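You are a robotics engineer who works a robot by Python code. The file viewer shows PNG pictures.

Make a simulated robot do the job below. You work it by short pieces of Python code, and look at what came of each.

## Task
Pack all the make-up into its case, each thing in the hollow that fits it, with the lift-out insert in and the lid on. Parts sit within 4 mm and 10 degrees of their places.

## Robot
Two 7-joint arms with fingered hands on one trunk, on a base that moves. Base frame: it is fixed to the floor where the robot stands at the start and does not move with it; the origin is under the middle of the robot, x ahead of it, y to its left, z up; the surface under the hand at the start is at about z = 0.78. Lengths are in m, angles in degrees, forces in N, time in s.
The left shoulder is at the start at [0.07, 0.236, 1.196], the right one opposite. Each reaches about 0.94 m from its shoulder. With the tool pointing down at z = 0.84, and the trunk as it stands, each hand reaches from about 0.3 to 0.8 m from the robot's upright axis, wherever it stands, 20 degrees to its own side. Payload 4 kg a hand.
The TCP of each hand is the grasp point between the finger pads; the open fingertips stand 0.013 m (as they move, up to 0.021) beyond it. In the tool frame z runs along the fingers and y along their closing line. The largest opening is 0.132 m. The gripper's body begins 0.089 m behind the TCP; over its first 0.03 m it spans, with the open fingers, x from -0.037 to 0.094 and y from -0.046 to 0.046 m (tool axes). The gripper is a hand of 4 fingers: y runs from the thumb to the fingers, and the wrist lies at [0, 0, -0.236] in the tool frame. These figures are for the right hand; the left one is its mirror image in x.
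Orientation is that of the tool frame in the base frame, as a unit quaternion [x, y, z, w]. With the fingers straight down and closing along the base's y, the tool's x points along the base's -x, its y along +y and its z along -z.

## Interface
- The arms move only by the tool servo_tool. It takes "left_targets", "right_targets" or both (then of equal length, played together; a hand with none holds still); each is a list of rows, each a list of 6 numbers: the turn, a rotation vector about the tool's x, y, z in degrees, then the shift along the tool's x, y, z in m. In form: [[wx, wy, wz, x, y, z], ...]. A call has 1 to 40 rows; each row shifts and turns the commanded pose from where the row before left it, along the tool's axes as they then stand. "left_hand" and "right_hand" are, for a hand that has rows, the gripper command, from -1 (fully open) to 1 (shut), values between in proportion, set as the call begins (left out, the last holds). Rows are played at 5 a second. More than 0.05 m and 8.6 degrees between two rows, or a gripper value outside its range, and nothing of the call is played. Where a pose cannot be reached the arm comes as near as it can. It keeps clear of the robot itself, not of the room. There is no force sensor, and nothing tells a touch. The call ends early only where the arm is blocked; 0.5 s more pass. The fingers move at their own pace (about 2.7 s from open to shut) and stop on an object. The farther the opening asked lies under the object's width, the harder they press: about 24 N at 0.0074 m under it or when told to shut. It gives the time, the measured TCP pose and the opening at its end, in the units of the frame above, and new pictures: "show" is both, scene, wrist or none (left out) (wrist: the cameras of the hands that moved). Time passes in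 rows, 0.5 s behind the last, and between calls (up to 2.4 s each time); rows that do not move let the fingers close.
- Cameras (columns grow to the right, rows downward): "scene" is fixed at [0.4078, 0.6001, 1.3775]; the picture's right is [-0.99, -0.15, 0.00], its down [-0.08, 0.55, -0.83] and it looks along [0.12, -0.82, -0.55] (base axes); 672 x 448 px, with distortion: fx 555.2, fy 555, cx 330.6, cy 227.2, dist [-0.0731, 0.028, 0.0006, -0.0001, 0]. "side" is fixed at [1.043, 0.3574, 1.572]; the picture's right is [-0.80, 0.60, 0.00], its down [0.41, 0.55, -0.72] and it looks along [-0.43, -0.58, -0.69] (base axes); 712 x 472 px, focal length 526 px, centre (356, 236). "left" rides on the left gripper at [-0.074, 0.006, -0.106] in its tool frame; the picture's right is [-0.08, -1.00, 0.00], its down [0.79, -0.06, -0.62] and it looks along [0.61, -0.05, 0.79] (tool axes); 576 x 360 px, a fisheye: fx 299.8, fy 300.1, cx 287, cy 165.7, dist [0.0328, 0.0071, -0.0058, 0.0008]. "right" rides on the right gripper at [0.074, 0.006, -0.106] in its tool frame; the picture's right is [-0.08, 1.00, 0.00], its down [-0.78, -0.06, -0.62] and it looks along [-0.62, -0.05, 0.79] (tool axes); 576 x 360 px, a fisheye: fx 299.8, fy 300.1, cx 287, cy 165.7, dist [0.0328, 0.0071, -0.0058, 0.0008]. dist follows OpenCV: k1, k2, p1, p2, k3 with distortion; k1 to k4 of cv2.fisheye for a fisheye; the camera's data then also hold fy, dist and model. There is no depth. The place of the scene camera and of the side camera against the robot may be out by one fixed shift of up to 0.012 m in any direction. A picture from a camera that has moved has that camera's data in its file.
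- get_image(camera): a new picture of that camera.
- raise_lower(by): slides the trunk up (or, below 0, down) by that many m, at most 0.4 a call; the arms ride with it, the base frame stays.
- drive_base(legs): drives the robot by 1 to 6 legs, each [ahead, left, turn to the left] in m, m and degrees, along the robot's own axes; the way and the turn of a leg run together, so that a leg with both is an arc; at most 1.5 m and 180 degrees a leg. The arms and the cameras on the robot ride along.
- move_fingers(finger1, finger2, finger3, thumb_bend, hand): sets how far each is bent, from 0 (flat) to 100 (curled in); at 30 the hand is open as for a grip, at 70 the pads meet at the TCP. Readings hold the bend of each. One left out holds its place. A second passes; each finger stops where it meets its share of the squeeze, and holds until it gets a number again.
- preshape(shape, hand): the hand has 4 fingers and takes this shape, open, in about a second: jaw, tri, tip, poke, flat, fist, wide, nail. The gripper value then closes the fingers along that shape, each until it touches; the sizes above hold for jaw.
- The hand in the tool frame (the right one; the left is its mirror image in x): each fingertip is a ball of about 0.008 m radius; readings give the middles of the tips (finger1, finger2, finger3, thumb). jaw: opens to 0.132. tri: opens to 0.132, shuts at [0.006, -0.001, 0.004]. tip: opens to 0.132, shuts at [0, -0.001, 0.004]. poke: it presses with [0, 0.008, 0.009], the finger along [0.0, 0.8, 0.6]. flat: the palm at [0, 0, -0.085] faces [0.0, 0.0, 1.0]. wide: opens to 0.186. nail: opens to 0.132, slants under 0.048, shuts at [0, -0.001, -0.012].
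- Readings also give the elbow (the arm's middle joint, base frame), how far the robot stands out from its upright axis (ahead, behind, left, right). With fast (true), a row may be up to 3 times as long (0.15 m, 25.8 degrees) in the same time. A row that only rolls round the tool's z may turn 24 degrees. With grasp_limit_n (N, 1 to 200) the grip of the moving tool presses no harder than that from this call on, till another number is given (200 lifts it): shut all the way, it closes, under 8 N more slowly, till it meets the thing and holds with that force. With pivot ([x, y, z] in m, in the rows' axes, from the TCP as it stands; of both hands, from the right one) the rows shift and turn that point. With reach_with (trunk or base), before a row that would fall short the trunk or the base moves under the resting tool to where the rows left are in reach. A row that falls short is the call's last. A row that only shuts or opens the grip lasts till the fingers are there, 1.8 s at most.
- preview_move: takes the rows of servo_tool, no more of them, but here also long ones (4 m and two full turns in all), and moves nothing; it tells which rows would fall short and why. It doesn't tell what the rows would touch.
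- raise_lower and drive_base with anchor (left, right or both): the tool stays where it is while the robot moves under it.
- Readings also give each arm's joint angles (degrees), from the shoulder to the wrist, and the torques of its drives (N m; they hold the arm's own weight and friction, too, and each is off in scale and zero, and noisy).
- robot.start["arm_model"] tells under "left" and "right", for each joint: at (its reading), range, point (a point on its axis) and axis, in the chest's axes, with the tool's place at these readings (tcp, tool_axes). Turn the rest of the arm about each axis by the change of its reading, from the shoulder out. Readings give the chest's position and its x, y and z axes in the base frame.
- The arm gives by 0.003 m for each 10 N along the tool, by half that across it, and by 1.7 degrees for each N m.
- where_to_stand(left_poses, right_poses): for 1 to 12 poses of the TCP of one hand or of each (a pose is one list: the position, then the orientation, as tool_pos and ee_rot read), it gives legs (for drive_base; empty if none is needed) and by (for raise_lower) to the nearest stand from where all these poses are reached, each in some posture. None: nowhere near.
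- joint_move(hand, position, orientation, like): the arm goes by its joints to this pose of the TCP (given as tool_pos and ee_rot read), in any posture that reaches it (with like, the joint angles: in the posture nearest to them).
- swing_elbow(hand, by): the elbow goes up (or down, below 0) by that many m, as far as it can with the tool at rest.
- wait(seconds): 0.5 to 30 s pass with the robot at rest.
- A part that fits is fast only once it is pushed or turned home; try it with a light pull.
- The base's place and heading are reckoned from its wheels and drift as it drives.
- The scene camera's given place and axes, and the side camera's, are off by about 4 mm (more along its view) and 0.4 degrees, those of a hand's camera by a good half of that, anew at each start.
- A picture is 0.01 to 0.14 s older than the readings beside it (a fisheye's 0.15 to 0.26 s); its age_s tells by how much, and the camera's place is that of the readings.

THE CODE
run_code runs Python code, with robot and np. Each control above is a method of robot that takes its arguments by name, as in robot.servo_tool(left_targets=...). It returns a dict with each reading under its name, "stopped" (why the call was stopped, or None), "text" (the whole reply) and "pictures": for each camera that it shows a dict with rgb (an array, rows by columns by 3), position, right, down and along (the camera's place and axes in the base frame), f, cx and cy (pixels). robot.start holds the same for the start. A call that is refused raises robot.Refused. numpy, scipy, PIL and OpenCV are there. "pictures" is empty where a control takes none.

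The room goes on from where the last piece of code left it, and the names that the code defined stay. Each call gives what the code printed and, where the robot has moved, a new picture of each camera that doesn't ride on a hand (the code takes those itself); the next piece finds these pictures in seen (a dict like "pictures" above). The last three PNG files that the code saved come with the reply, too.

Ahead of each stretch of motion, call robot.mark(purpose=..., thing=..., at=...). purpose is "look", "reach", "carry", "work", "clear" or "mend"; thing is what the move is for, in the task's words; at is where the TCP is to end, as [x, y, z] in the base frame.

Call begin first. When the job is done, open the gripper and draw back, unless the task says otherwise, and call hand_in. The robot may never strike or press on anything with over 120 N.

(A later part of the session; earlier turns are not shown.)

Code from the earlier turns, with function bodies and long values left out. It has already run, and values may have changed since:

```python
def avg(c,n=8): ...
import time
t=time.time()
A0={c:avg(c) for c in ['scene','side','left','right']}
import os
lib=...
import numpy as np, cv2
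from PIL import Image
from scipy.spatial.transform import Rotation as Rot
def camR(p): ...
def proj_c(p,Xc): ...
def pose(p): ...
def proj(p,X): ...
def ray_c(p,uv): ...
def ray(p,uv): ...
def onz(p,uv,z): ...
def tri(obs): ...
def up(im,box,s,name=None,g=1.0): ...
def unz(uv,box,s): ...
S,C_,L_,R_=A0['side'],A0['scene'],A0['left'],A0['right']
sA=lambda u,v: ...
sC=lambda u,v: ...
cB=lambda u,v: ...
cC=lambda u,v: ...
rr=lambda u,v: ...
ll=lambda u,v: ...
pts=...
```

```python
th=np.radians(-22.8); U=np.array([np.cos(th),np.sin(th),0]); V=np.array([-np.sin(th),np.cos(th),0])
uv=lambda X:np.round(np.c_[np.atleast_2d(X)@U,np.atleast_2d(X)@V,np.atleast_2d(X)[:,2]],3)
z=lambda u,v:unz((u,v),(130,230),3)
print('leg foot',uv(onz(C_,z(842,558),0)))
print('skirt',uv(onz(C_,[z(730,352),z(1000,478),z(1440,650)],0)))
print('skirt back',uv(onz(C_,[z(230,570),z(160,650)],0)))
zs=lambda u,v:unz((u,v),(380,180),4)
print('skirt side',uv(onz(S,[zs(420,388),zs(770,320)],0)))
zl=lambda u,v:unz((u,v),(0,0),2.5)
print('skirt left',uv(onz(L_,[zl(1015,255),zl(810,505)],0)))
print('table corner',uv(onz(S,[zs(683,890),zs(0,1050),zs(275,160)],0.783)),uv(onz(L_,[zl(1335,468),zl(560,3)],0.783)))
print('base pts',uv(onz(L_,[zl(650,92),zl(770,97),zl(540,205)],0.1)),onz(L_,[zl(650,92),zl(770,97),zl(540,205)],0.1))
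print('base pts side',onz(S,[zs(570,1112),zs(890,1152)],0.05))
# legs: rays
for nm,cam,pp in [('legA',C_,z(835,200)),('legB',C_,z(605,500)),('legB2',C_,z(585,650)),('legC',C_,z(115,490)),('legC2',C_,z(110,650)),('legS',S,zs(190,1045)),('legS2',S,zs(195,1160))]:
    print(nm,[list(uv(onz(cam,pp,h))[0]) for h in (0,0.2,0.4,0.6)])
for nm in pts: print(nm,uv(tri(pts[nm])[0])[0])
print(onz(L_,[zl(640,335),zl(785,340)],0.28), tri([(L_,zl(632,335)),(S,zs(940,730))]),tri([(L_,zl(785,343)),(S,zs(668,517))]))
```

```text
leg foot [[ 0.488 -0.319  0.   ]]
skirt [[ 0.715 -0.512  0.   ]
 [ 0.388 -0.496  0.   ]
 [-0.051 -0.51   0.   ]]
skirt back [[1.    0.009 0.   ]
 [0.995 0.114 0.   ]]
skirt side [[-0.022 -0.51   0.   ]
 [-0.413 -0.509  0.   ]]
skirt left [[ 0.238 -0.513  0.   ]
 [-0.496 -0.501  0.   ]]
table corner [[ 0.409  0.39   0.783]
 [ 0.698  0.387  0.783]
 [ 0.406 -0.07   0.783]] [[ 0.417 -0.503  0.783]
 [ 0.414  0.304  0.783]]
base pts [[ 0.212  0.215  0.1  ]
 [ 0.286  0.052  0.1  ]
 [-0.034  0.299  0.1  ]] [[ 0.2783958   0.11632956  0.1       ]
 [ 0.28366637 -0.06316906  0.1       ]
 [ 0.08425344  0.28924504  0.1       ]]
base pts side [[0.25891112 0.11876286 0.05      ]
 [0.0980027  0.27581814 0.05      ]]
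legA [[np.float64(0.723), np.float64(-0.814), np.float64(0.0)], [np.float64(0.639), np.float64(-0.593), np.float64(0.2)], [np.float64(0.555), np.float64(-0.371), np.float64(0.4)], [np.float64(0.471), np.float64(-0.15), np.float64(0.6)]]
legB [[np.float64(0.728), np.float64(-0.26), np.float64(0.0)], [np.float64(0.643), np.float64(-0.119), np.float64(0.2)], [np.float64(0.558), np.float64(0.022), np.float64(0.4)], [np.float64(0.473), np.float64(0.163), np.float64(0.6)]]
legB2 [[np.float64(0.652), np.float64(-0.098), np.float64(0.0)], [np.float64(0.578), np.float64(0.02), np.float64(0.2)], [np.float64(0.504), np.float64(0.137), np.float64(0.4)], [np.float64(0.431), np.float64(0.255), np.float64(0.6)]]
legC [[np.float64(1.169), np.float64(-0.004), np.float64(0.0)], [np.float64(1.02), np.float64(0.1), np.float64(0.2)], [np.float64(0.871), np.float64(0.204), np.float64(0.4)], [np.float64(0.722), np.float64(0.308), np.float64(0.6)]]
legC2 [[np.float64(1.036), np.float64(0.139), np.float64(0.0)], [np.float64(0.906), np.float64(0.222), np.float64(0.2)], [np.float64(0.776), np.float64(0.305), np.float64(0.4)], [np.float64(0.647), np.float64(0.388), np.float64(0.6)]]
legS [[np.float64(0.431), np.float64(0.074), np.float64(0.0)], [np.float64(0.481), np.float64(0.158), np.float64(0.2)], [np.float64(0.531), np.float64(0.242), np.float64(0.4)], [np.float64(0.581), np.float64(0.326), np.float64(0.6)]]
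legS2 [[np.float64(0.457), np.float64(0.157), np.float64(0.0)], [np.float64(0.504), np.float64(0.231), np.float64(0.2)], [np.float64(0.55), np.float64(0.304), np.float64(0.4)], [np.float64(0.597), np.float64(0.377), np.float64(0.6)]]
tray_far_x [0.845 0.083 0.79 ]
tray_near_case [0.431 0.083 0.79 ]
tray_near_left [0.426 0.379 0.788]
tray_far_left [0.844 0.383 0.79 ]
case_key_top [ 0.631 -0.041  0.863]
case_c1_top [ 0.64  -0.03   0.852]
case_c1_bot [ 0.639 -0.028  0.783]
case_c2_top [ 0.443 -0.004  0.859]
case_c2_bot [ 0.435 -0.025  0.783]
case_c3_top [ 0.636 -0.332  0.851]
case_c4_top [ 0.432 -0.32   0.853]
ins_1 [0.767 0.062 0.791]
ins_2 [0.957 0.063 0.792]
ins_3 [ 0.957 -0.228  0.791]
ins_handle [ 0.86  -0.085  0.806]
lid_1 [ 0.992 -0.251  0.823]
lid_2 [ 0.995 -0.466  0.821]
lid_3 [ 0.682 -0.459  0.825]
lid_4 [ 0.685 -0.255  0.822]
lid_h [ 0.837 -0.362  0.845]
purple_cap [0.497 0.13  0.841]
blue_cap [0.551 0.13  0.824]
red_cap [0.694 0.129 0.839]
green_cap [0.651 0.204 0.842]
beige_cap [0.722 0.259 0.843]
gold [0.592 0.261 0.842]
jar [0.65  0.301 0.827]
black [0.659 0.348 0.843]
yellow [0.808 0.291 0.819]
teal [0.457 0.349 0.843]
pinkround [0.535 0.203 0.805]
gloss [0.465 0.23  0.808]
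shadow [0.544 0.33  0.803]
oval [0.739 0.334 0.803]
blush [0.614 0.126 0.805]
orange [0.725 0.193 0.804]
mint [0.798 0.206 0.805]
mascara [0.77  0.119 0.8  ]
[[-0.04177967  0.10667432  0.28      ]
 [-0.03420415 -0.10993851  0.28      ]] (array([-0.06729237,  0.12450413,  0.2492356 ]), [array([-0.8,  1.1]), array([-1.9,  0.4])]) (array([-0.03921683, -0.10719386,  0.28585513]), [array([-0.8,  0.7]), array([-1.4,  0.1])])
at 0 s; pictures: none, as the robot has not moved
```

```python
lib2=r'''
th=np.radians(-22.8); U=np.array([np.cos(th),np.sin(th),0]); V=np.array([-np.sin(th),np.cos(th),0]); Z=np.array([0,0,1.])
TW=np.array([U,V,Z]).T   # table frame -> base frame
def ortho(p,box,z,res=0.0005,g=0.7,grid=0.02,M=None):
    # picture: up = +u, left = +v ; box=(u0,u1,v0,v1)
    u0,u1,v0,v1=box
    us=np.arange(u1,u0,-res); vs=np.arange(v1,v0,-res)
    uu,vv=np.meshgrid(us,vs,indexing='ij')
    X=np.stack([uu.ravel(),vv.ravel(),np.full(uu.size,z)],1)@(TW.T if M is None else M.T)
    q=proj(p,X).reshape(uu.shape+(2,)).astype(np.float32)
    im=cv2.remap(p.get('rgbf',p['rgb']).astype(np.float32),q[...,0],q[...,1],cv2.INTER_CUBIC)
    im=np.ascontiguousarray((255*(np.clip(im,0,255)/255)**g).astype(np.uint8))
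    if grid:
        for u in np.arange(np.ceil(u0/grid)*grid,u1,grid):
            r=int(round((u1-u)/res)); cv2.putText(im,'%.2f'%u,(0,r),0,0.4,(255,255,0),1)
            for v in np.arange(np.ceil(v0/grid)*grid,v1,grid):
                c=int(round((v1-v)/res)); cv2.circle(im,(c,r),1,(0,255,0),-1)
        for v in np.arange(np.ceil(v0/grid)*grid,v1,grid):
            c=int(round((v1-v)/res)); cv2.putText(im,'%.2f'%v,(c-15,12),0,0.35,(255,255,0),1)
    return im
def save(im,name): Image.fromarray(im).save(name)
'''
open('lib2.py','w').write(lib2); exec(lib2)
b=(0.42,0.66,-0.35,-0.01)
save(np.vstack([np.hstack([ortho(S,b,0.797),ortho(C_,b,0.797)]),np.hstack([ortho(L_,b,0.797),ortho(R_,b,0.797)])]),'a.png')
b=(0.75,0.98,-0.25,0.08)
save(np.vstack([np.hstack([ortho(S,b,0.791),ortho(C_,b,0.791)]),np.hstack([ortho(R_,b,0.791),ortho(R_,b,0.791)])]),'b.png')
b=(0.41,0.87,0.06,0.40)
save(np.hstack([ortho(S,b,0.805),ortho(C_,b,0.805)]),'c.png')
print(uv(onz(L_,[zl(55,440),zl(5,500),zl(380,590),zl(580,655)],0)),uv(onz(L_,[zl(55,440),zl(5,500),zl(380,590),zl(580,655)],0.5)))
```

```text
[[-1.301  1.449  0.   ]
 [-1.764  1.761  0.   ]
 [-1.351  0.372  0.   ]
 [-1.341 -0.238  0.   ]] [[-0.567  0.959  0.5  ]
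 [-0.841  1.144  0.5  ]
 [-0.596  0.321  0.5  ]
 [-0.59  -0.04   0.5  ]]
at 0 s; pictures: a.png, b.png, c.png
```

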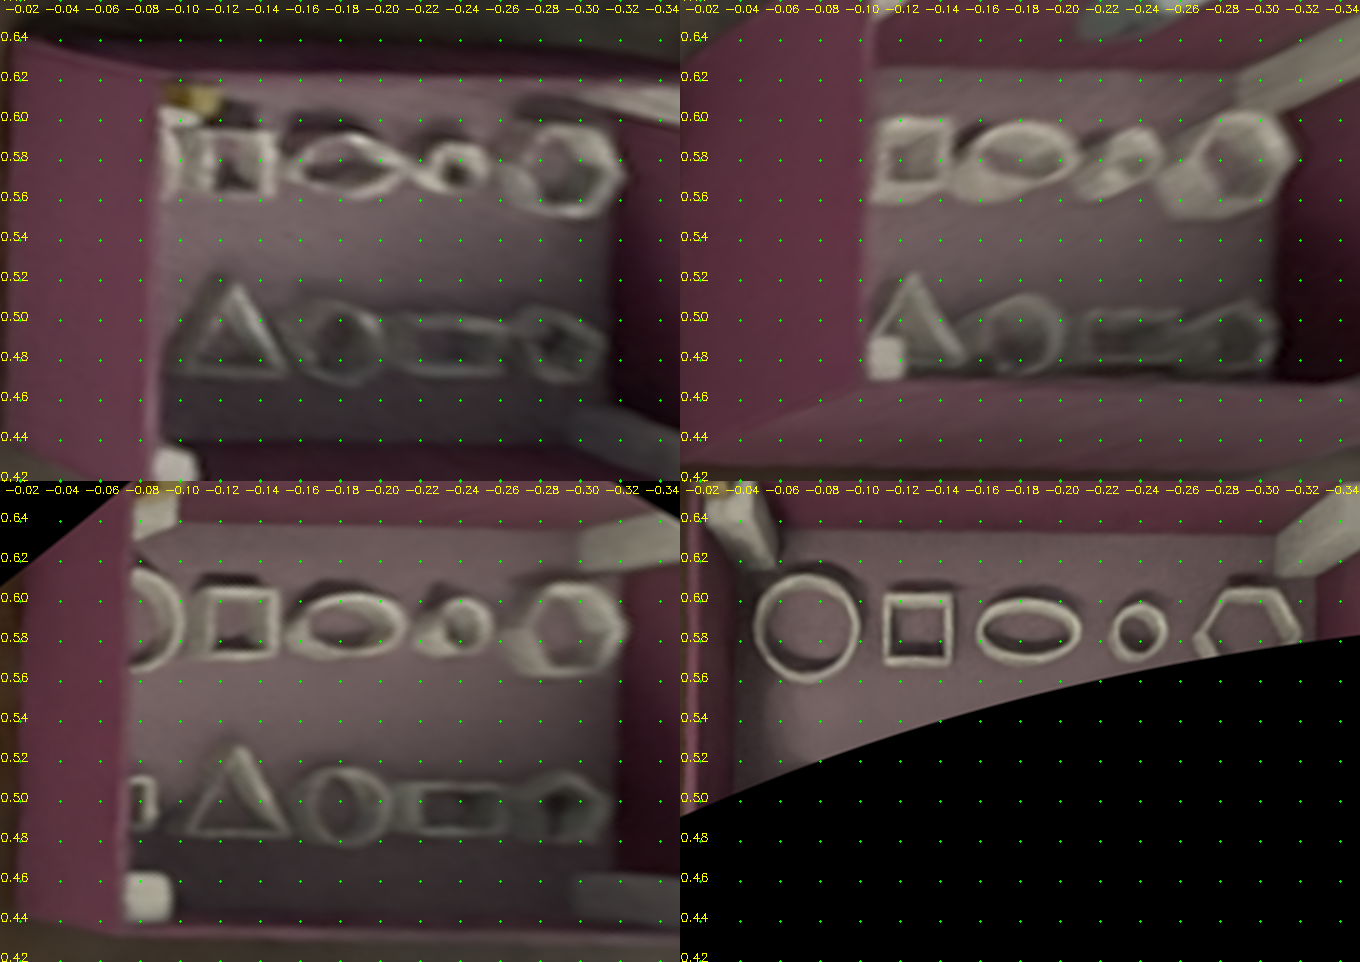

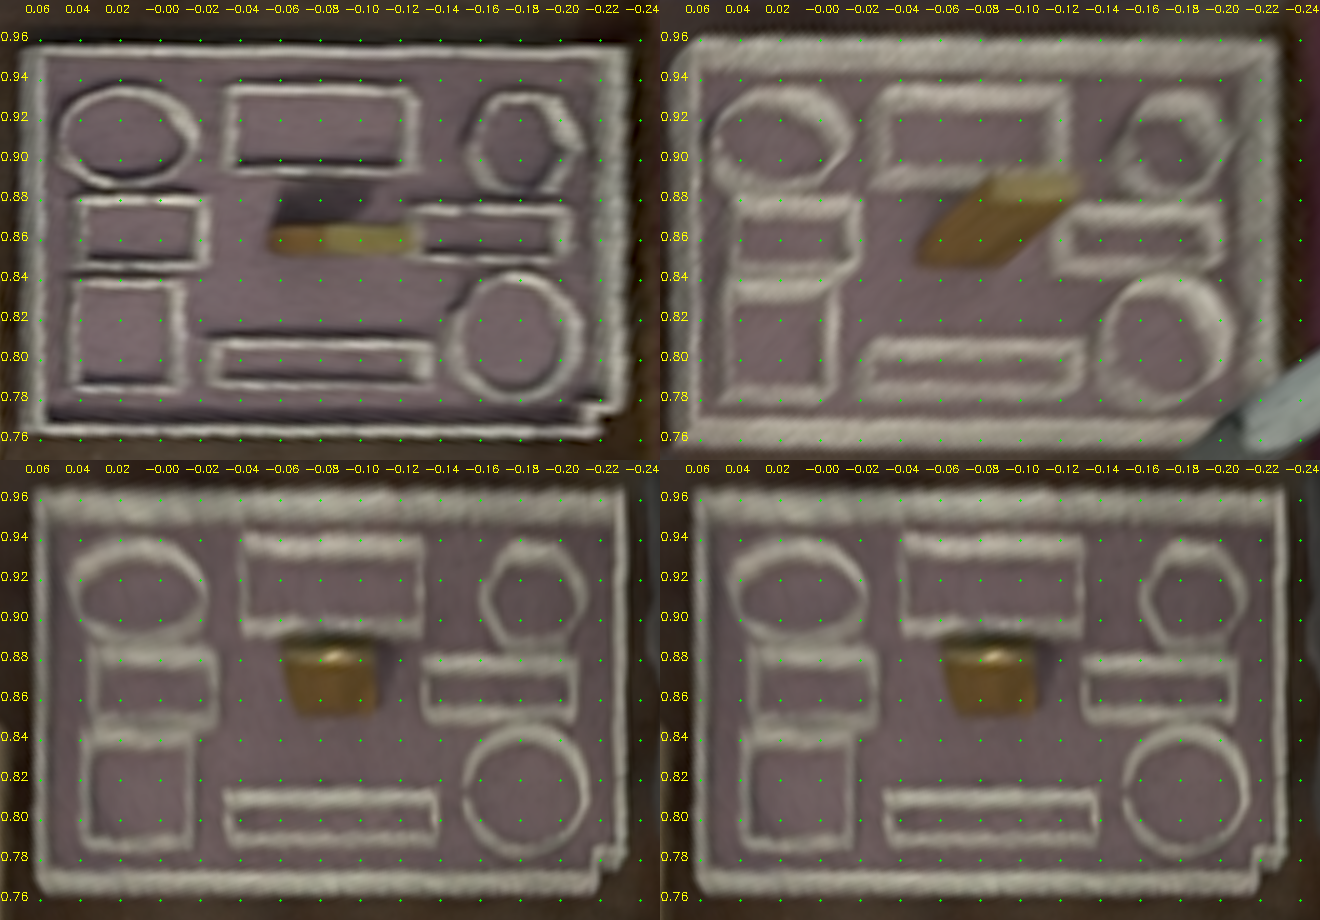

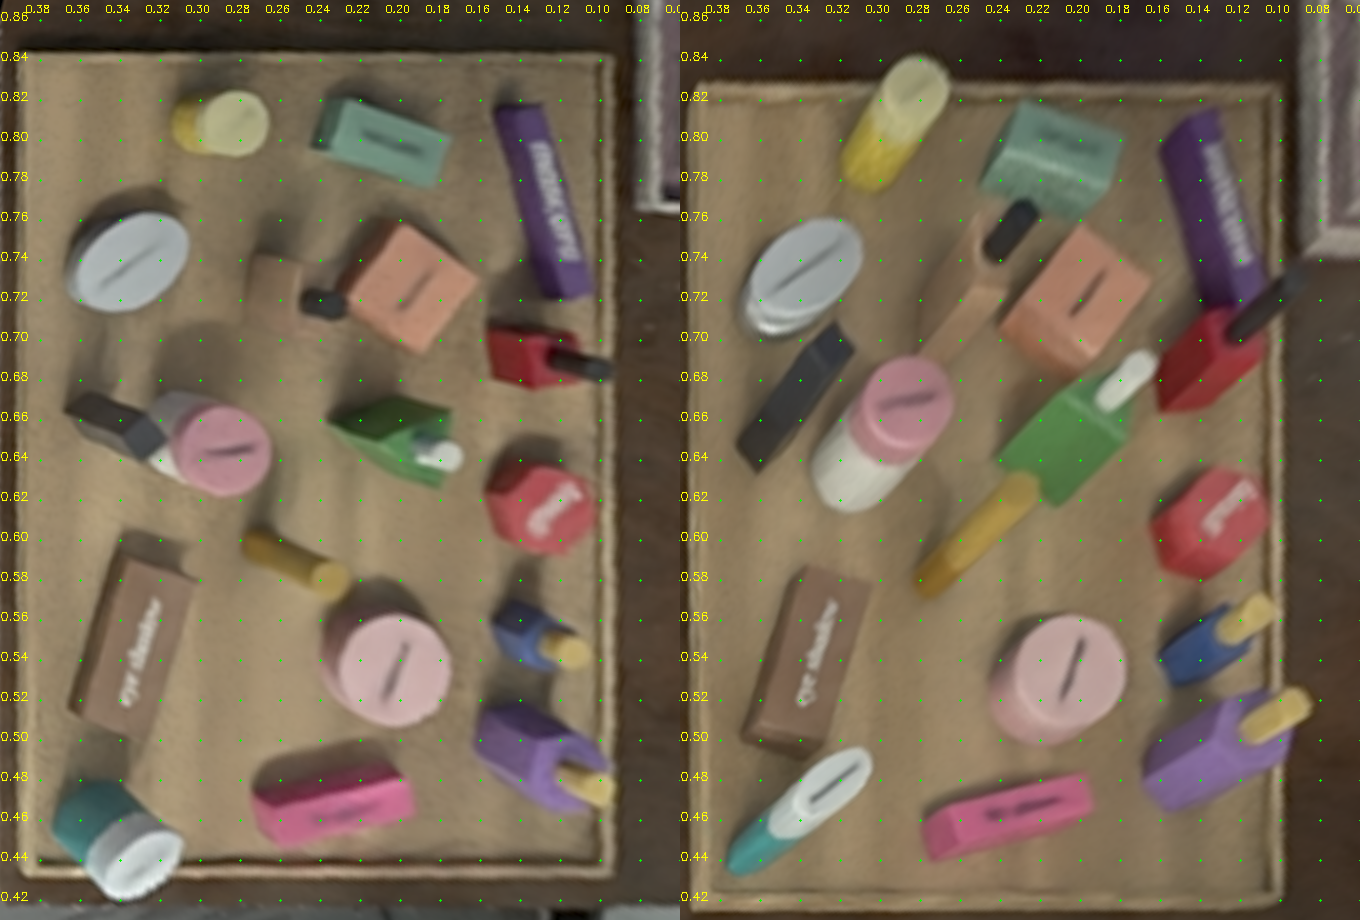

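```python
lib3=r'''
def T_of(r,h='right'):
    return Rot.from_quat(r[h+'_ee_rot']).as_matrix(), np.array(r[h+'_tool_pos'],float)
def plane_view(p,O,A,B,ar,br,res=0.00025,g=0.6,grid=0.01):
    # columns along A, rows along B
    a=np.arange(*ar,res); b=np.arange(*br,res); bb,aa=np.meshgrid(b,a,indexing='ij')
    X=O+aa.reshape(-1,1)*A+bb.reshape(-1,1)*B
    q=proj(p,X).reshape(aa.shape+(2,)).astype(np.float32)
    im=cv2.remap(p.get('rgbf',p['rgb']).astype(np.float32),q[...,0],q[...,1],cv2.INTER_CUBIC)
    im=np.ascontiguousarray((255*(np.clip(im,0,255)/255)**g).astype(np.uint8))
    for y in np.arange(np.ceil(br[0]/grid)*grid,br[1],grid):
        r=int(round((y-br[0])/res)); cv2.putText(im,'%d'%round(y*1000),(0,r),0,0.4,(255,255,0),1)
        for x in np.arange(np.ceil(ar[0]/grid)*grid,ar[1],grid):
            cv2.circle(im,(int(round((x-ar[0])/res)),r),1,(0,255,0),-1)
    for x in np.arange(np.ceil(ar[0]/grid)*grid,ar[1],grid):
        cv2.putText(im,'%d'%round(x*1000),(int(round((x-ar[0])/res))-10,12),0,0.35,(255,255,0),1)
    return im
'''
open('lib3.py','w').write(lib3); exec(lib3)
st=robot.start
Rt,pt=T_of(st)
Rc,Cc=pose(R_)
print('cam in tool',(Cc-pt)@Rt,'\n',Rt.T@Rc)
save(np.hstack([plane_view(R_,pt,Rt[:,1],Rt[:,2],(-0.11,-0.0),(-0.13,0.03),res=0.0002),plane_view(R_,pt+0.023*Rt[:,0],Rt[:,1],Rt[:,2],(0.0,0.11),(-0.13,0.03),res=0.0002)]),'a.png')
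Rl,pl=T_of(st,'left')
save(np.hstack([plane_view(S,pl,Rl[:,1],Rl[:,2],(-0.13,0.13),(-0.25,0.04),res=0.0004),plane_view(S,pt,Rt[:,1],Rt[:,2],(-0.13,0.13),(-0.25,0.04),res=0.0004)]),'b.png')
save(plane_view(C_,pl+0.07*Rl[:,1],Rl[:,0],Rl[:,2],(-0.13,0.13),(-0.2,0.04),res=0.0003),'c.png')
```

```text
cam in tool [ 0.07391567  0.00678433 -0.10776617] 
 [[-0.07778353 -0.78492918 -0.61468358]
 [ 0.9969686  -0.062368   -0.04651705]
 [-0.001824   -0.61643849  0.78740095]]
at 0 s; pictures: a.png, b.png, c.png
```

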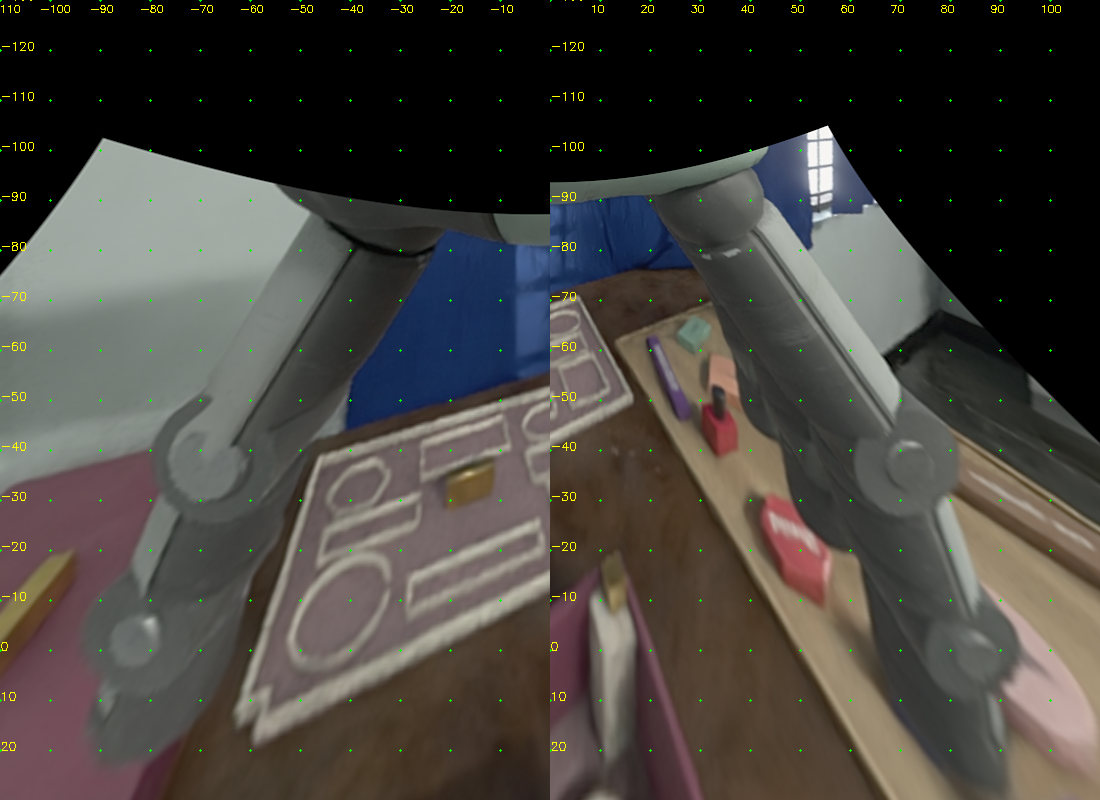

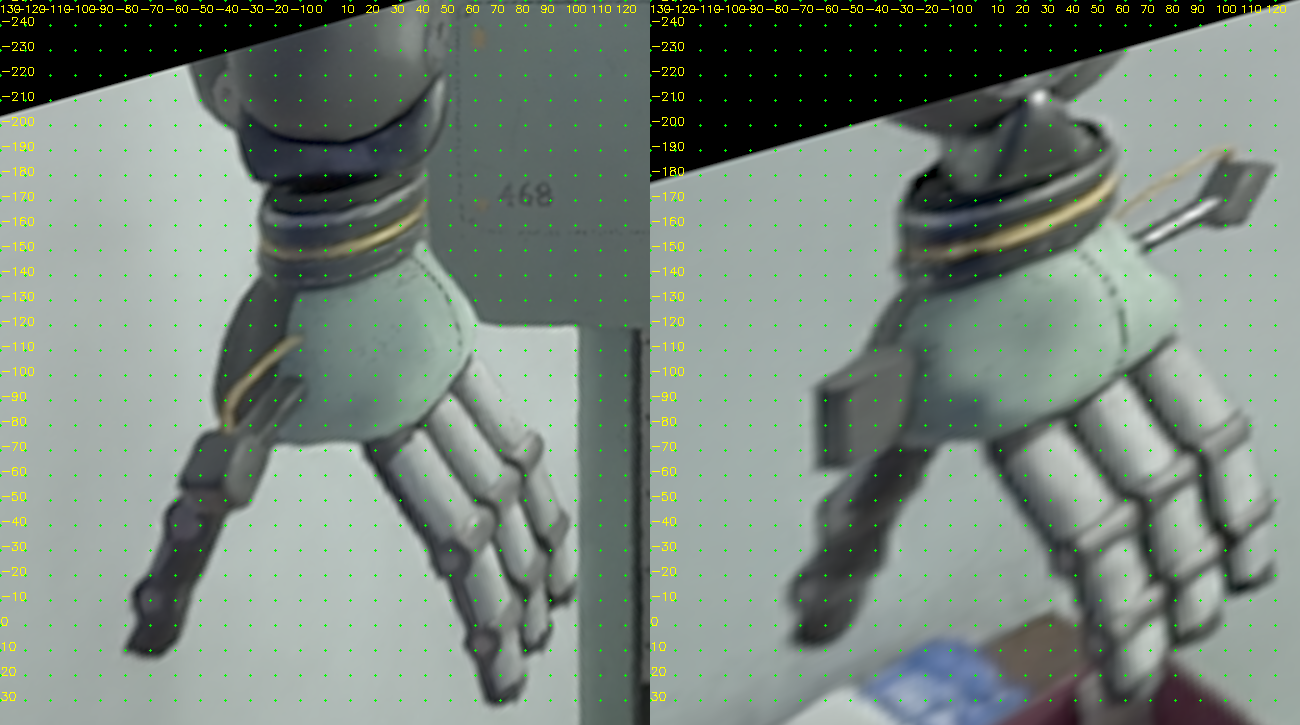

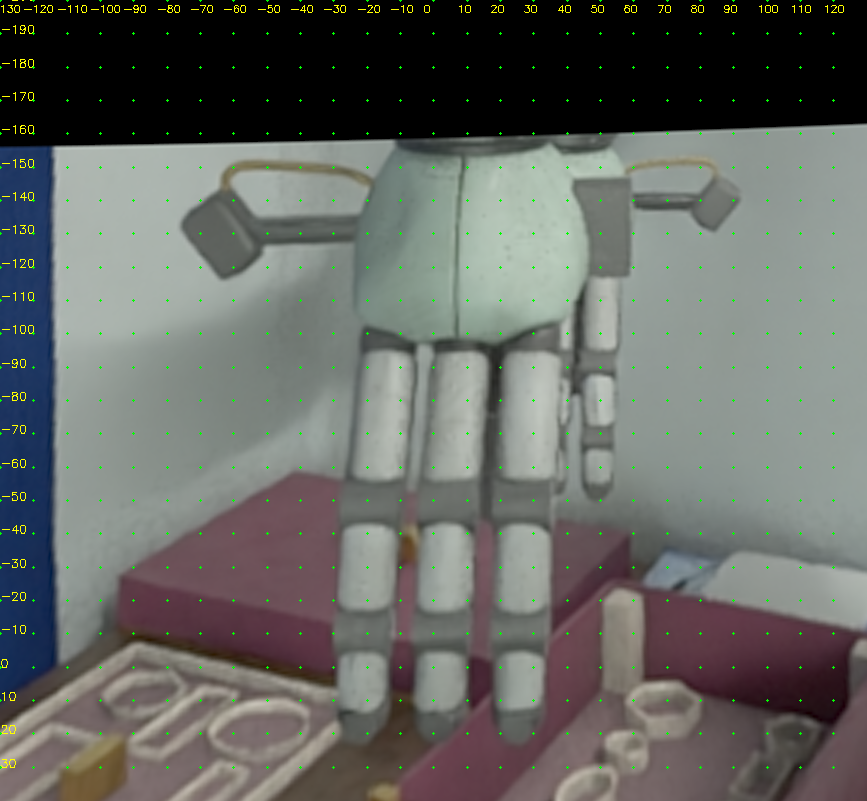

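```python
lib4=r'''
def Rdown(yaw):
    # tool pointing down; yaw (deg) = heading of the tool's -x axis (camera's looking way) in the base frame
    a=np.radians(yaw); x=-np.array([np.cos(a),np.sin(a),0]); z=np.array([0,0,-1.]); return np.array([x,np.cross(z,x),z]).T
def rows_between(poses):
    out=[]
    for (R0,p0),(R1,p1) in zip(poses[:-1],poses[1:]):
        w=np.degrees(Rot.from_matrix(R0.T@R1).as_rotvec()); out.append([*map(float,w),*map(float,R0.T@(p1-p0))])
    return out
def tb(u,v,z): return TW@np.array([u,v,z],float)
'''
open('lib4.py','w').write(lib4); exec(lib4)
r=robot.preview_move(left_targets=rows_between([(Rl,pl),(Rdown(0),np.array([0.25,0.45,0.92]))]))
print(r['text'])
print(r.keys())
for d in (0.60,0.63,0.65,0.67):
    tgt=np.array([0.07+d*np.cos(0.1),-0.236+d*np.sin(0.1),0.81-0.06])
    r=robot.preview_move(right_targets=rows_between([(Rt,pt),(Rdown(0),tgt)])); print(d,r['text'])
q=lambda yaw:list(Rot.from_matrix(Rdown(yaw)).as_quat())
ps=[list(tb(*p))+q(0) for p in [(0.808,0.291,0.81),(0.457,0.349,0.83),(0.465,0.23,0.80),(0.497,0.13,0.92),(0.49,-0.07,0.92),(0.49,-0.29,0.82),(0.86,-0.085,0.805),(0.837,-0.362,0.835),(0.739,0.334,0.8)]]
print(robot.where_to_stand(right_poses=[[float(x) for x in p] for p in ps])['text'])
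```

```text
left hand would fall short: row 1 (row 1: joint 4, 5 at its end (1 is at the shoulder); short by 0.178 m and 0.0 degrees; another posture of the arm reaches the last pose; with reach_with the robot looks for a place from which the rows are in reach)
left fingertips at the last pose, as now bent (base frame): [[0.272, 0.525, 0.914], [0.249, 0.525, 0.914], [0.226, 0.525, 0.914], [0.25, 0.375, 0.915]]
dict_keys(['stopped', 'text', 'left hand would fall short', 'left fingertips at the last pose, as now bent (base frame)', 'pictures'])
0.6 right hand would fall short: row 1 (row 1: joint 1, 2 at its end (1 is at the shoulder); short by 0.185 m and 0.0 degrees; another posture of the arm reaches the last pose; with reach_with the robot looks for a place from which the rows are in reach)
right fingertips at the last pose, as now bent (base frame): [[0.643, -0.1, 0.747], [0.666, -0.1, 0.747], [0.689, -0.1, 0.747], [0.666, -0.249, 0.748]]
0.63 right hand would fall short: row 1 (row 1: joint 1, 2 at its end (1 is at the shoulder); short by 0.205 m and 0.0 degrees; another posture of the arm reaches the last pose; with reach_with the robot looks for a place from which the rows are in reach)
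right fingertips at the last pose, as now bent (base frame): [[0.673, -0.097, 0.747], [0.696, -0.097, 0.747], [0.719, -0.097, 0.747], [0.696, -0.246, 0.748]]
0.65 right hand would fall short: row 1 (row 1: joint 1, 2 at its end (1 is at the shoulder); short by 0.223 m and 0.0 degrees; another posture of the arm reaches the last pose; with reach_with the robot looks for a place from which the rows are in reach)
right fingertips at the last pose, as now bent (base frame): [[0.693, -0.095, 0.747], [0.716, -0.095, 0.747], [0.739, -0.096, 0.747], [0.716, -0.244, 0.748]]
0.67 right hand would fall short: row 1 (row 1: joint 1, 2 at its end (1 is at the shoulder); short by 0.237 m and 0.0 degrees; another posture of the arm reaches the last pose; with reach_with the robot looks for a place from which the rows are in reach)
right fingertips at the last pose, as now bent (base frame): [[0.713, -0.093, 0.747], [0.736, -0.094, 0.747], [0.759, -0.094, 0.747], [0.736, -0.243, 0.748]]
legs: [[0.075, -0.15, 0.0], [0.0, 0.0, 60.0]]
by: -0.3
at 0 s; pictures: scene, side
```

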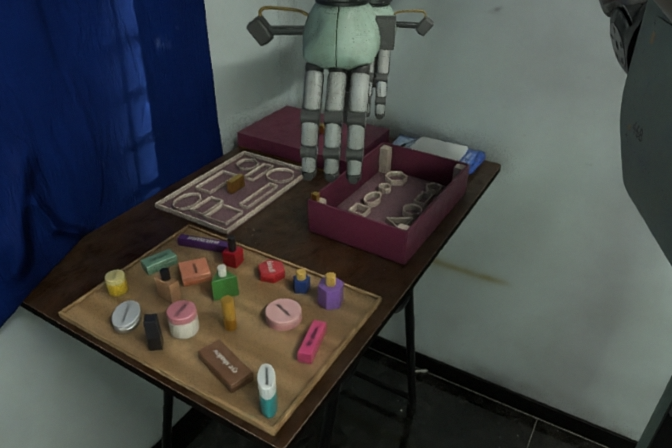

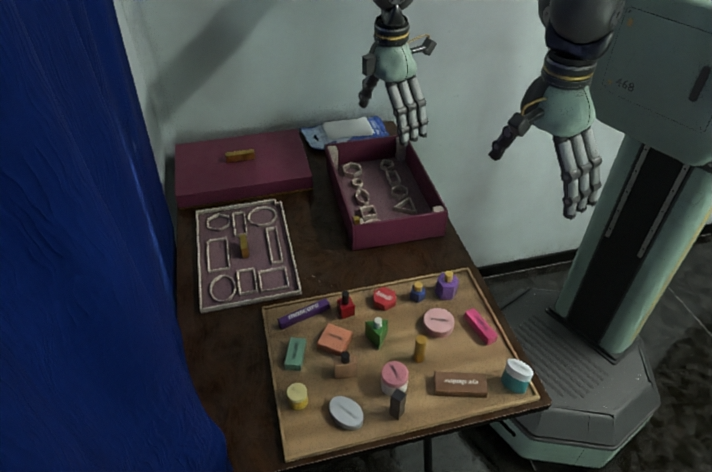

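```python
lib5=r'''
AM=robot.start['arm_model']
def fk(h,q):
    m=AM[h]; R=np.eye(3); t=np.zeros(3); P=[];Ax=[]
    for i in range(7):
        a=np.array(m['axis'][i]); a=a/np.linalg.norm(a); p=np.array(m['point'][i])
        P.append(R@p+t); Ax.append(R@a)
        Ri=Rot.from_rotvec(a*np.radians(q[i]-m['at'][i])).as_matrix()
        t=t+R@(p-Ri@p); R=R@Ri
    return R@np.array(m['tool_axes']).T, R@np.array(m['tcp'])+t, np.array(P), np.array(Ax)
def ik(h,Rd,pd,q0,wreg=0.02,iters=150,qref=None):
    # damped least squares with a pull away from the joint ends; chest frame
    rg=np.array(AM[h]['range']); mid=rg.mean(1); half=(rg[:,1]-rg[:,0])/2; q=np.array(q0,float)
    for it in range(iters):
        R,p,P,Ax=fk(h,q)
        e=np.r_[pd-p,0.3*Rot.from_matrix(Rd@R.T).as_rotvec()]
        J=np.vstack([np.cross(Ax,p-P).T,0.3*Ax.T])
        Jp=J.T@np.linalg.inv(J@J.T+1e-4*np.eye(6))
        s=(q-mid)/half; g=-np.sign(s)*np.abs(s)**7*0.3; g[6]*=0.2
        N=np.eye(7)-np.linalg.pinv(J)@J
        dq=Jp@e+N@g*(it<iters-10)
        m=np.abs(dq).max(); dq*=min(1,0.2/max(m,1e-9))
        q=np.clip(q+np.degrees(dq),rg[:,0],rg[:,1])
    R,p,P,Ax=fk(h,q)
    return q,np.linalg.norm(pd-p),P[3]
'''
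open('lib5.py','w').write(lib5); exec(lib5)
np.set_printoptions(precision=3,suppress=True,linewidth=200)
def chest(bu,bv,hd,dz):
    return Rot.from_euler('z',hd,degrees=True).as_matrix(), tb(bu,bv,1.1946+dz)
key=[('yellow',0.808,0.291,0.81),('teal',0.457,0.349,0.83),('teal_up',0.457,0.349,0.92),('gloss',0.465,0.23,0.80),('purple_up',0.497,0.13,0.92),('h1up',0.49,-0.07,0.92),('h1',0.49,-0.07,0.82),('h5',0.49,-0.29,0.82),('h10',0.585,-0.29,0.82),('insert',0.86,-0.085,0.805),('lid',0.837,-0.362,0.835),('oval',0.739,0.334,0.8)]
def test(h,bu,bv,hd,dz,q0):
    Rb,pb=chest(bu,bv,hd,dz); print('---',h,bu,bv,hd,dz)
    for k in key:
        q,e,el=ik(h,Rb.T@Rdown(0),Rb.T@(tb(*k[1:])-pb),q0,iters=80)
        print('%-10s'%k[0],np.round(q),'err %.3f'%e,'elbow',uv(Rb@el+pb)[0])
test('right',0.08,0.22,0,0.0,[110,30,-110,90,-60,40,60])
test('right',0.08,0.22,0,0.0,[110,30,110,90,-60,40,60])
test('left',0.13,-0.05,-23,0.0,AM['left']['at'])
```

```text
--- right 0.08 0.22 0 0.0
yellow     [  90.    7. -123.   30.  -72.   28.   28.] err 0.000 elbow [0.558 0.151 1.178]
teal       [ 103.   13. -115.  116.  -65.    2.  101.] err 0.000 elbow [0.563 0.115 1.261]
teal_up    [ 117.   14. -112.  120.  -64.   16.  104.] err 0.000 elbow [0.541 0.097 1.342]
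gloss      [  97.   33. -117.  130.  -68.   -9.   93.] err 0.000 elbow [ 0.578 -0.005  1.221]
purple_up  [ 123.   56. -120.  142.  -75.   10.   83.] err 0.000 elbow [ 0.514 -0.145  1.301]
h1up       [ 17. 123. -31. 143. -59.  11.  42.] err 0.000 elbow [ 0.324 -0.258  1.369]
h1         [ 37. 101. -59. 137. -69.  -9.  37.] err 0.000 elbow [ 0.355 -0.294  1.238]
h5         [ 43. 120. -82. 112. -51.   8.  -3.] err 0.000 elbow [ 0.264 -0.3    1.306]
h10        [ 35. 108. -65.  97. -60.  11.  -4.] err 0.000 elbow [ 0.333 -0.296  1.267]
insert     [  88.   38. -128.   24.  -70.   34.   -7.] err 0.000 elbow [ 0.573 -0.037  1.167]
lid        [  78.   54. -147.    2.   -0.   81.   34.] err 0.123 elbow [ 0.529 -0.14   1.126]
oval       [  92.   13. -116.   56.  -70.   16.   45.] err 0.000 elbow [0.569 0.119 1.195]
--- right 0.08 0.22 0 0.0
yellow     [ 90. -10. 124.  31.  71.  28. 154.] err 0.000 elbow [0.538 0.197 1.179]
teal       [139. -23. 147. 138.  41.  -4. 131.] err 0.272 elbow [0.401 0.231 1.425]
teal_up    [154. -23. 147. 137.  51.  10. 128.] err 0.220 elbow [0.338 0.205 1.478]
gloss      [128. -23. 147. 140.  36. -10. 113.] err 0.178 elbow [0.436 0.246 1.378]
purple_up  [147. -23. 147. 143.  39.  12.  91.] err 0.038 elbow [0.369 0.218 1.455]
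h1up       [126. -10. 111. 143.  54.  11.  49.] err 0.000 elbow [0.486 0.169 1.39 ]
h1         [107.  -5. 119. 137.  59.  -8.  54.] err 0.000 elbow [0.542 0.165 1.281]
h5         [118.  34. 110. 113.  49.   9.  35.] err 0.000 elbow [ 0.543 -0.075  1.313]
h10        [110.  30. 113.  97.  55.  13.  52.] err 0.000 elbow [ 0.56  -0.047  1.283]
insert     [ 90.  27. 131.  29.  67.  35. 117.] err 0.000 elbow [ 0.576 -0.02   1.175]
lid        [ 92.  53. 147.  16.   1.  75.  36.] err 0.164 elbow [ 0.525 -0.159  1.178]
oval       [ 98. -23. 131.  61.  60.  24. 143.] err 0.038 elbow [0.49  0.262 1.224]
--- left 0.13 -0.05 -23 0.0
yellow     [  91.   24. -119.   41.  -72.   22. -137.] err 0.000 elbow [0.527 0.299 1.188]
teal       [  87.   87.  -98.  132.  -82.   -7. -113.] err 0.000 elbow [0.248 0.531 1.187]
teal_up    [ 115.   88. -105.  136.  -84.    8. -109.] err 0.067 elbow [0.242 0.532 1.206]
gloss      [  94.   64. -115.  136.  -74.  -13.  -87.] err 0.000 elbow [0.378 0.485 1.196]
purple_up  [ 120.   42. -117.  137.  -70.   11.  -65.] err 0.000 elbow [0.445 0.396 1.321]
h1up       [ 118.    6. -109.  120.  -62.   16.  -43.] err 0.000 elbow [0.51  0.192 1.349]
h1         [ 102.    4. -114.  115.  -64.    1.  -48.] err 0.000 elbow [0.54  0.18  1.256]
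h5         [  93.  -23. -106.   70.  -75.    8.  -57.] err 0.061 elbow [0.504 0.022 1.204]
h10        [  93.  -23. -112.   49.  -74.   17.  -74.] err 0.098 elbow [0.505 0.023 1.199]
insert     [  86.  -22. -147.    8.   -3.   77.  -49.] err 0.189 elbow [0.509 0.039 1.146]
lid        [  94.  -21. -147.   18.   -0.   65.  -26.] err 0.159 elbow [0.516 0.047 1.19 ]
oval       [  93.   42. -114.   67.  -71.   11. -130.] err 0.000 elbow [0.475 0.397 1.199]
at 0 s; pictures: none, as the robot has not moved
```

```python
import time;t=time.time()
rg=np.array(AM['right']['range'])
rad=np.arange(0.24,0.69,0.04); azs=np.arange(-80,81,10); zs_=np.array([-0.48,-0.40,-0.32,-0.24,-0.16])
MG=np.zeros((len(rad),len(azs),len(zs_))); J2=MG.copy()
for i,r_ in enumerate(rad):
    for k,z_ in enumerate(zs_):
        q0=[100,0,-115,90,-65,20,0]
        for j in range(len(azs)-1,-1,-1):
            a=np.radians(azs[j]); p=np.array([0.0661+r_*np.cos(a),-0.2343+r_*np.sin(a),z_])
            q,e,el=ik('right',Rdown(azs[j]),p,q0,iters=40)
            mg=np.minimum(q-rg[:,0],rg[:,1]-q)[:6].min()
            MG[i,j,k]=mg if e<0.002 else -e*200; J2[i,j,k]=q[1]
            q0=q if (e<0.002 and q[1]<80) else [100,np.clip(10-azs[j],-20,70),-115,90,-65,20,0]
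print(time.time()-t)
for k in range(len(zs_)):
    print('z',zs_[k]); print('     ',' '.join('%7d'%a for a in azs))
    for i in range(len(rad)): print('%.2f '%rad[i],' '.join('%3d/%3d'%(MG[i,j,k],J2[i,j,k]) for j in range(len(azs))))
```

```text
-23 -32/-23
0.56   39/ 98  30/ 90  22/ 81  19/ 72  18/ 63  17/ 53  17/ 43  16/ 33  16/ 24  16/ 14  15/  4  15/ -5   8/-14  -1/-23 -18/-23 -32/-23 -43/-23
0.60   41/ 91  25/ 81  20/ 72  18/ 62  17/ 53  16/ 43  15/ 33  15/ 23  14/ 13  14/  4  14/ -5   7/-15  -5/-23 -20/-23 -33/-23 -45/-23 -56/-23
0.64   20/ 77  16/ 67  14/ 57   8/ 48   5/ 38   2/ 29   0/ 19  -2/  9  -4/  0  -6/ -9  -8/-18  -1/-23 -27/-23 -40/-23 -49/-23 -59/-23 -68/-23
0.68   -4/ 75  -3/ 67  -7/ 55 -14/ 46 -19/ 36 -23/ 27 -27/ 18 -29/ 11 -31/  1 -34/ -8 -36/-18 -28/-23 -21/-23 -52/-23 -64/-23 -72/-23 -81/-23
z -0.4
          -80     -70     -60     -50     -40     -30     -20     -10       0      10      20      30      40      50      60      70      80
0.24    2/128   2/120   2/112   3/104   3/ 95   3/ 85   3/ 75   3/ 65   3/ 54   3/ 44   3/ 33   3/ 22   3/ 12   3/  2   3/ -7   3/-16   0/-23
0.28    9/128   9/120   9/112   9/103  10/ 94   7/ 84   8/ 74  10/ 63  10/ 53  10/ 42  10/ 32   9/ 21   9/ 11   9/  1   9/ -8   5/-17  -1/-23
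0.32   16/127  16/119  16/110  15/101   9/ 92   8/ 82   9/ 72  11/ 61  13/ 51  14/ 40  16/ 30  17/ 19  17/  9  17/  0  12/-10   3/-19  -3/-23
0.36   21/125  24/117  20/108  13/ 99   9/ 89   8/ 79  10/ 69  12/ 58  13/ 48  15/ 37  16/ 27  18/ 17  19/  6  18/ -3  10/-12   1/-21  -7/-23
0.40   23/123  25/114  18/105  12/ 96   8/ 86   9/ 76  11/ 66  12/ 55  14/ 45  15/ 34  17/ 24  18/ 14  19/  3  17/ -5   7/-15  -1/-23 -11/-23
0.44   26/120  23/111  16/102  10/ 92   9/ 83  10/ 72  12/ 62  13/ 51  14/ 41  16/ 31  17/ 20  18/ 10  18/  0  13/ -9   4/-18  -5/-23 -17/-23
0.48   27/116  21/107  14/ 98   9/ 88   9/ 78  11/ 68  12/ 58  13/ 47  14/ 37  16/ 27  17/ 16  17/  6  17/ -3  10/-12   0/-22 -12/-23 -25/-23
0.52   25/111  18/103  11/ 93   9/ 83  10/ 73  11/ 63  12/ 53  13/ 42  14/ 32  15/ 22  16/ 12  17/  2  15/ -7   5/-17  -5/-23 -20/-23 -33/-23
0.56   23/106  15/ 97  10/ 87  10/ 77  11/ 67  12/ 57  12/ 47  13/ 36  14/ 26  15/ 16  15/  6  15/ -3   9/-13   0/-22 -15/-23 -30/-23 -43/-23
0.60   19/ 98  11/ 89  10/ 79  10/ 69  11/ 59  11/ 49  12/ 38  12/ 28  13/ 18  13/  8  13/ -1  11/-11   1/-21 -14/-23 -28/-23 -41/-23 -52/-23
0.64   16/ 83  15/ 72  15/ 62  15/ 53  16/ 43  16/ 33  15/ 23  14/ 14  13/  4  13/ -5   8/-14  -2/-23 -18/-23 -31/-23 -42/-23 -52/-23 -63/-23
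0.68    6/ 74   0/ 65  -6/ 55 -13/ 46 -17/ 37 -20/ 27 -22/ 18 -23/  8 -24/ -1 -24/-10 -25/-20 -14/-23 -21/-23 -45/-23 -55/-23 -64/-23 -73/-23
z -0.32
          -80     -70     -60     -50     -40     -30     -20     -10       0      10      20      30      40      50      60      70      80
0.24   -6/139  -6/131  -6/123  -5/114  -4/ 99  -6/ 88  -4/ 77  -4/ 66  -5/ 55  -5/ 44  -5/ 34  -5/ 24  -6/ 14  -6/  4  -6/ -4  -6/-13  -6/-22
0.28    3/138   3/129   3/121   3/112   0/ 97  -4/ 86   2/ 75   3/ 64   3/ 53   3/ 43   3/ 32   3/ 22   3/ 12   3/  3   3/ -6   3/-15  -1/-23
0.32   10/136  10/128  11/120  11/109  -3/ 94  -3/ 84   3/ 72   7/ 61  11/ 51  11/ 40  11/ 30  11/ 20  11/ 10  10/  1  10/ -8   5/-17  -3/-23
0.36   13/133  18/125  19/117   9/106  -5/ 92   0/ 81   4/ 69   8/ 59  11/ 48  14/ 38  17/ 27  19/ 17  19/  7  18/ -1  12/-10   3/-19  -7/-23
0.40   16/130  24/122  19/114   3/100  -5/ 88   1/ 77   6/ 66   9/ 55  12/ 45  14/ 34  17/ 24  19/ 14  20/  4  18/ -4   9/-13   0/-22 -11/-23
0.44   19/127  23/119  16/110  -2/ 95  -3/ 84   2/ 73   7/ 62  10/ 51  12/ 41  15/ 31  17/ 21  19/ 11  20/  1  14/ -8   5/-17  -4/-23 -17/-23
0.48   23/123  22/116  10/105  -5/ 90   0/ 79   4/ 68   8/ 58  10/ 47  13/ 37  15/ 27  16/ 17  18/  7  19/ -2  10/-12   1/-21 -10/-23 -24/-23
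0.52   25/119  19/111   0/ 96  -3/ 85   2/ 74   5/ 63   8/ 53  11/ 42  13/ 32  14/ 22  16/ 12  17/  2  15/ -7   6/-16  -4/-23 -18/-23 -31/-23
0.56   23/113  10/104  -5/ 89   0/ 78   3/ 68   6/ 57   9/ 47  10/ 37  12/ 27  14/ 16  15/  6  16/ -2  10/-12   0/-22 -13/-23 -27/-23 -39/-23
0.60   17/106  -5/ 91  -1/ 80   2/ 70   5/ 60   7/ 50   8/ 39  10/ 29  11/ 19  12/  9  13/  0  12/-10   3/-19 -10/-23 -24/-23 -37/-23 -48/-23
0.64    1/ 80   2/ 73   3/ 64   5/ 55   6/ 46   7/ 36   8/ 26   9/ 17  10/  7  11/ -2  11/-11   1/-21 -13/-23 -25/-23 -37/-23 -47/-23 -57/-23
0.68   -4/ 73 -14/ 63 -24/ 56 -26/ 47 -25/ 37 -24/ 28 -22/ 18 -21/  8 -20/  0 -19/-10 -17/-20  -6/-23 -25/-23 -39/-23 -49/-23 -58/-23 -67/-23
z -0.24
          -80     -70     -60     -50     -40     -30     -20     -10       0      10      20      30      40      50      60      70      80
0.24   -8/146  -9/139  -9/133  -9/126 -19/ 99 -20/ 87  -8/ 75  -8/ 66  -8/ 56  -9/ 47  -9/ 38  -9/ 29 -10/ 21 -10/ 12 -10/  4 -10/ -3 -11/-11
0.28    1/145   0/138   0/131   0/124 -20/ 96 -16/ 85  -1/ 73   1/ 63   1/ 53   1/ 44   0/ 35   0/ 26   0/ 17   0/  8   0/  0   0/ -7   0/-15
0.32    3/143   8/136   8/130   9/121 -23/ 93 -12/ 82   0/ 70   5/ 60   9/ 50   9/ 41   9/ 32   8/ 23   8/ 14   8/  5   8/ -2   8/-10   4/-18
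0.36    6/140  12/134  16/128   2/111 -24/ 90  -7/ 77   0/ 67   6/ 57  10/ 47  13/ 38  17/ 28  17/ 19  16/ 10  16/  2  16/ -6   8/-14   1/-21
0.40    9/137  15/131  21/125 -15/100 -22/ 87  -3/ 73   1/ 63   6/ 53  10/ 44  14/ 34  17/ 25  19/ 15  22/  6  21/ -1  12/-10   4/-18  -3/-23
0.44   12/134  17/129  19/122 -27/ 93 -14/ 82  -1/ 69   3/ 60   7/ 50  11/ 40  14/ 30  17/ 21  19/ 11  21/  2  17/ -5   8/-14   0/-22 -10/-23
0.48   15/131  21/125   0/108 -26/ 89  -5/ 75   0/ 65   4/ 55   8/ 45  11/ 35  14/ 26  16/ 16  19/  7  20/ -1  12/-10   4/-18  -6/-23 -17/-23
0.52   19/127  22/122 -28/ 94 -17/ 83  -2/ 70   1/ 60   5/ 50   8/ 40  11/ 31  13/ 21  16/ 11  18/  2  16/ -6   7/-15  -1/-23 -14/-23 -25/-23
0.56   24/122   0/107 -25/ 87  -6/ 74   0/ 64   2/ 54   5/ 44   8/ 35  10/ 25  12/ 15  15/  6  16/ -3  10/-12   1/-21 -10/-23 -23/-23 -33/-23
0.60   21/116 -25/ 87 -10/ 76  -2/ 66   0/ 57   2/ 47   5/ 37   7/ 27   9/ 18  11/  8  13/ -1  12/-10   3/-19  -9/-23 -22/-23 -33/-23 -42/-23
0.64   -5/ 86 -14/ 68  -7/ 59  -1/ 51   1/ 43   3/ 34   5/ 24   7/ 15   8/  6  10/ -2  10/-12   1/-21 -11/-23 -23/-23 -33/-23 -43/-23 -52/-23
0.68   -5/ 85 -131/ 62 -34/ 67 -50/ 46 -41/ 37 -36/ 27 -31/ 18 -28/  8 -24/  0 -21/-10 -17/-19  -6/-23 -23/-23 -35/-23 -44/-23 -53/-23 -61/-23
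z -0.16
          -80     -70     -60     -50     -40     -30     -20     -10       0      10      20      30      40      50      60      70      80
0.24   -5/147  -5/144  -5/137 -62/ 86 -44/ 88 -24/ 81  -7/ 70  -5/ 64  -5/ 56  -6/ 49  -6/ 41  -6/ 34  -6/ 27  -6/ 20  -6/ 12  -7/  5  -7/  0
0.28    0/147   3/143   3/137 -57/ 93 -40/ 88 -19/ 79  -2/ 66   1/ 60   3/ 52   3/ 45   3/ 37   2/ 30   2/ 22   2/ 15   2/  8   2/  1   2/ -5
0.32    0/147   4/142  10/136 -57/ 94 -42/ 87 -12/ 73  -1/ 64   2/ 57   7/ 49  11/ 41  10/ 33  10/ 25  10/ 18  10/ 10  10/  3  10/ -3  10/ -9
0.36    1/145   6/140   7/130 -69/ 92 -41/ 85 -10/ 68   0/ 61   3/ 53   8/ 45  12/ 37  15/ 29  18/ 21  18/ 13  18/  6  18/  0  15/ -7   9/-13
0.40    3/143   8/138   0/123 -75/ 90 -32/ 80  -7/ 64   0/ 58   4/ 50   8/ 41  12/ 33  16/ 25  19/ 16  21/  9  23/  1  17/ -5  10/-12   4/-18
0.44    6/140  11/135 -119/ 87 -69/ 87 -23/ 71  -3/ 61   0/ 54   5/ 46   9/ 37  12/ 28  16/ 20  19/ 12  21/  4  19/ -3  12/-10   5/-17   0/-22
0.48    9/137  14/132 -107/ 86 -49/ 82 -16/ 67   0/ 57   1/ 50   5/ 41   9/ 32  12/ 24  15/ 15  18/  7  20/  0  14/ -8   7/-15   0/-22  -7/-23
0.52   12/134 -50/ 76 -75/ 85 -26/ 72 -10/ 62   0/ 53   1/ 45   5/ 36   9/ 27  12/ 18  15/ 10  17/  1  16/ -6   8/-14   1/-21  -8/-23 -16/-23
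0.56   17/129 -48/ 70 -41/ 79 -19/ 66  -6/ 56   0/ 48   1/ 39   5/ 30   8/ 21  11/ 12  14/  3  16/ -4  10/-12   2/-20  -8/-23 -18/-23 -25/-23
0.60  -30/ 83 -27/ 71 -19/ 67 -12/ 58  -4/ 49   0/ 40   1/ 31   4/ 22   7/ 13   9/  4  12/ -4  10/-12   1/-21  -9/-23 -19/-23 -28/-23 -35/-23
0.64   -3/ 84  -8/ 75 -37/ 54 -34/ 46 -31/ 37 -25/ 28 -19/ 19 -14/ 10  -9/  1  -3/ -6   0/-14   0/-22 -11/-23 -21/-23 -31/-23 -39/-23 -45/-23
0.68    3/ 83 -134/ 54 -131/ 45 -33/ 50 -58/ 34 -54/ 25 -46/ 16 -40/  7 -34/ -1 -28/-10 -23/-19 -10/-23 -18/-23 -32/-23 -41/-23 -49/-23 -55/-23
at 0 s; pictures: none, as the robot has not moved
```

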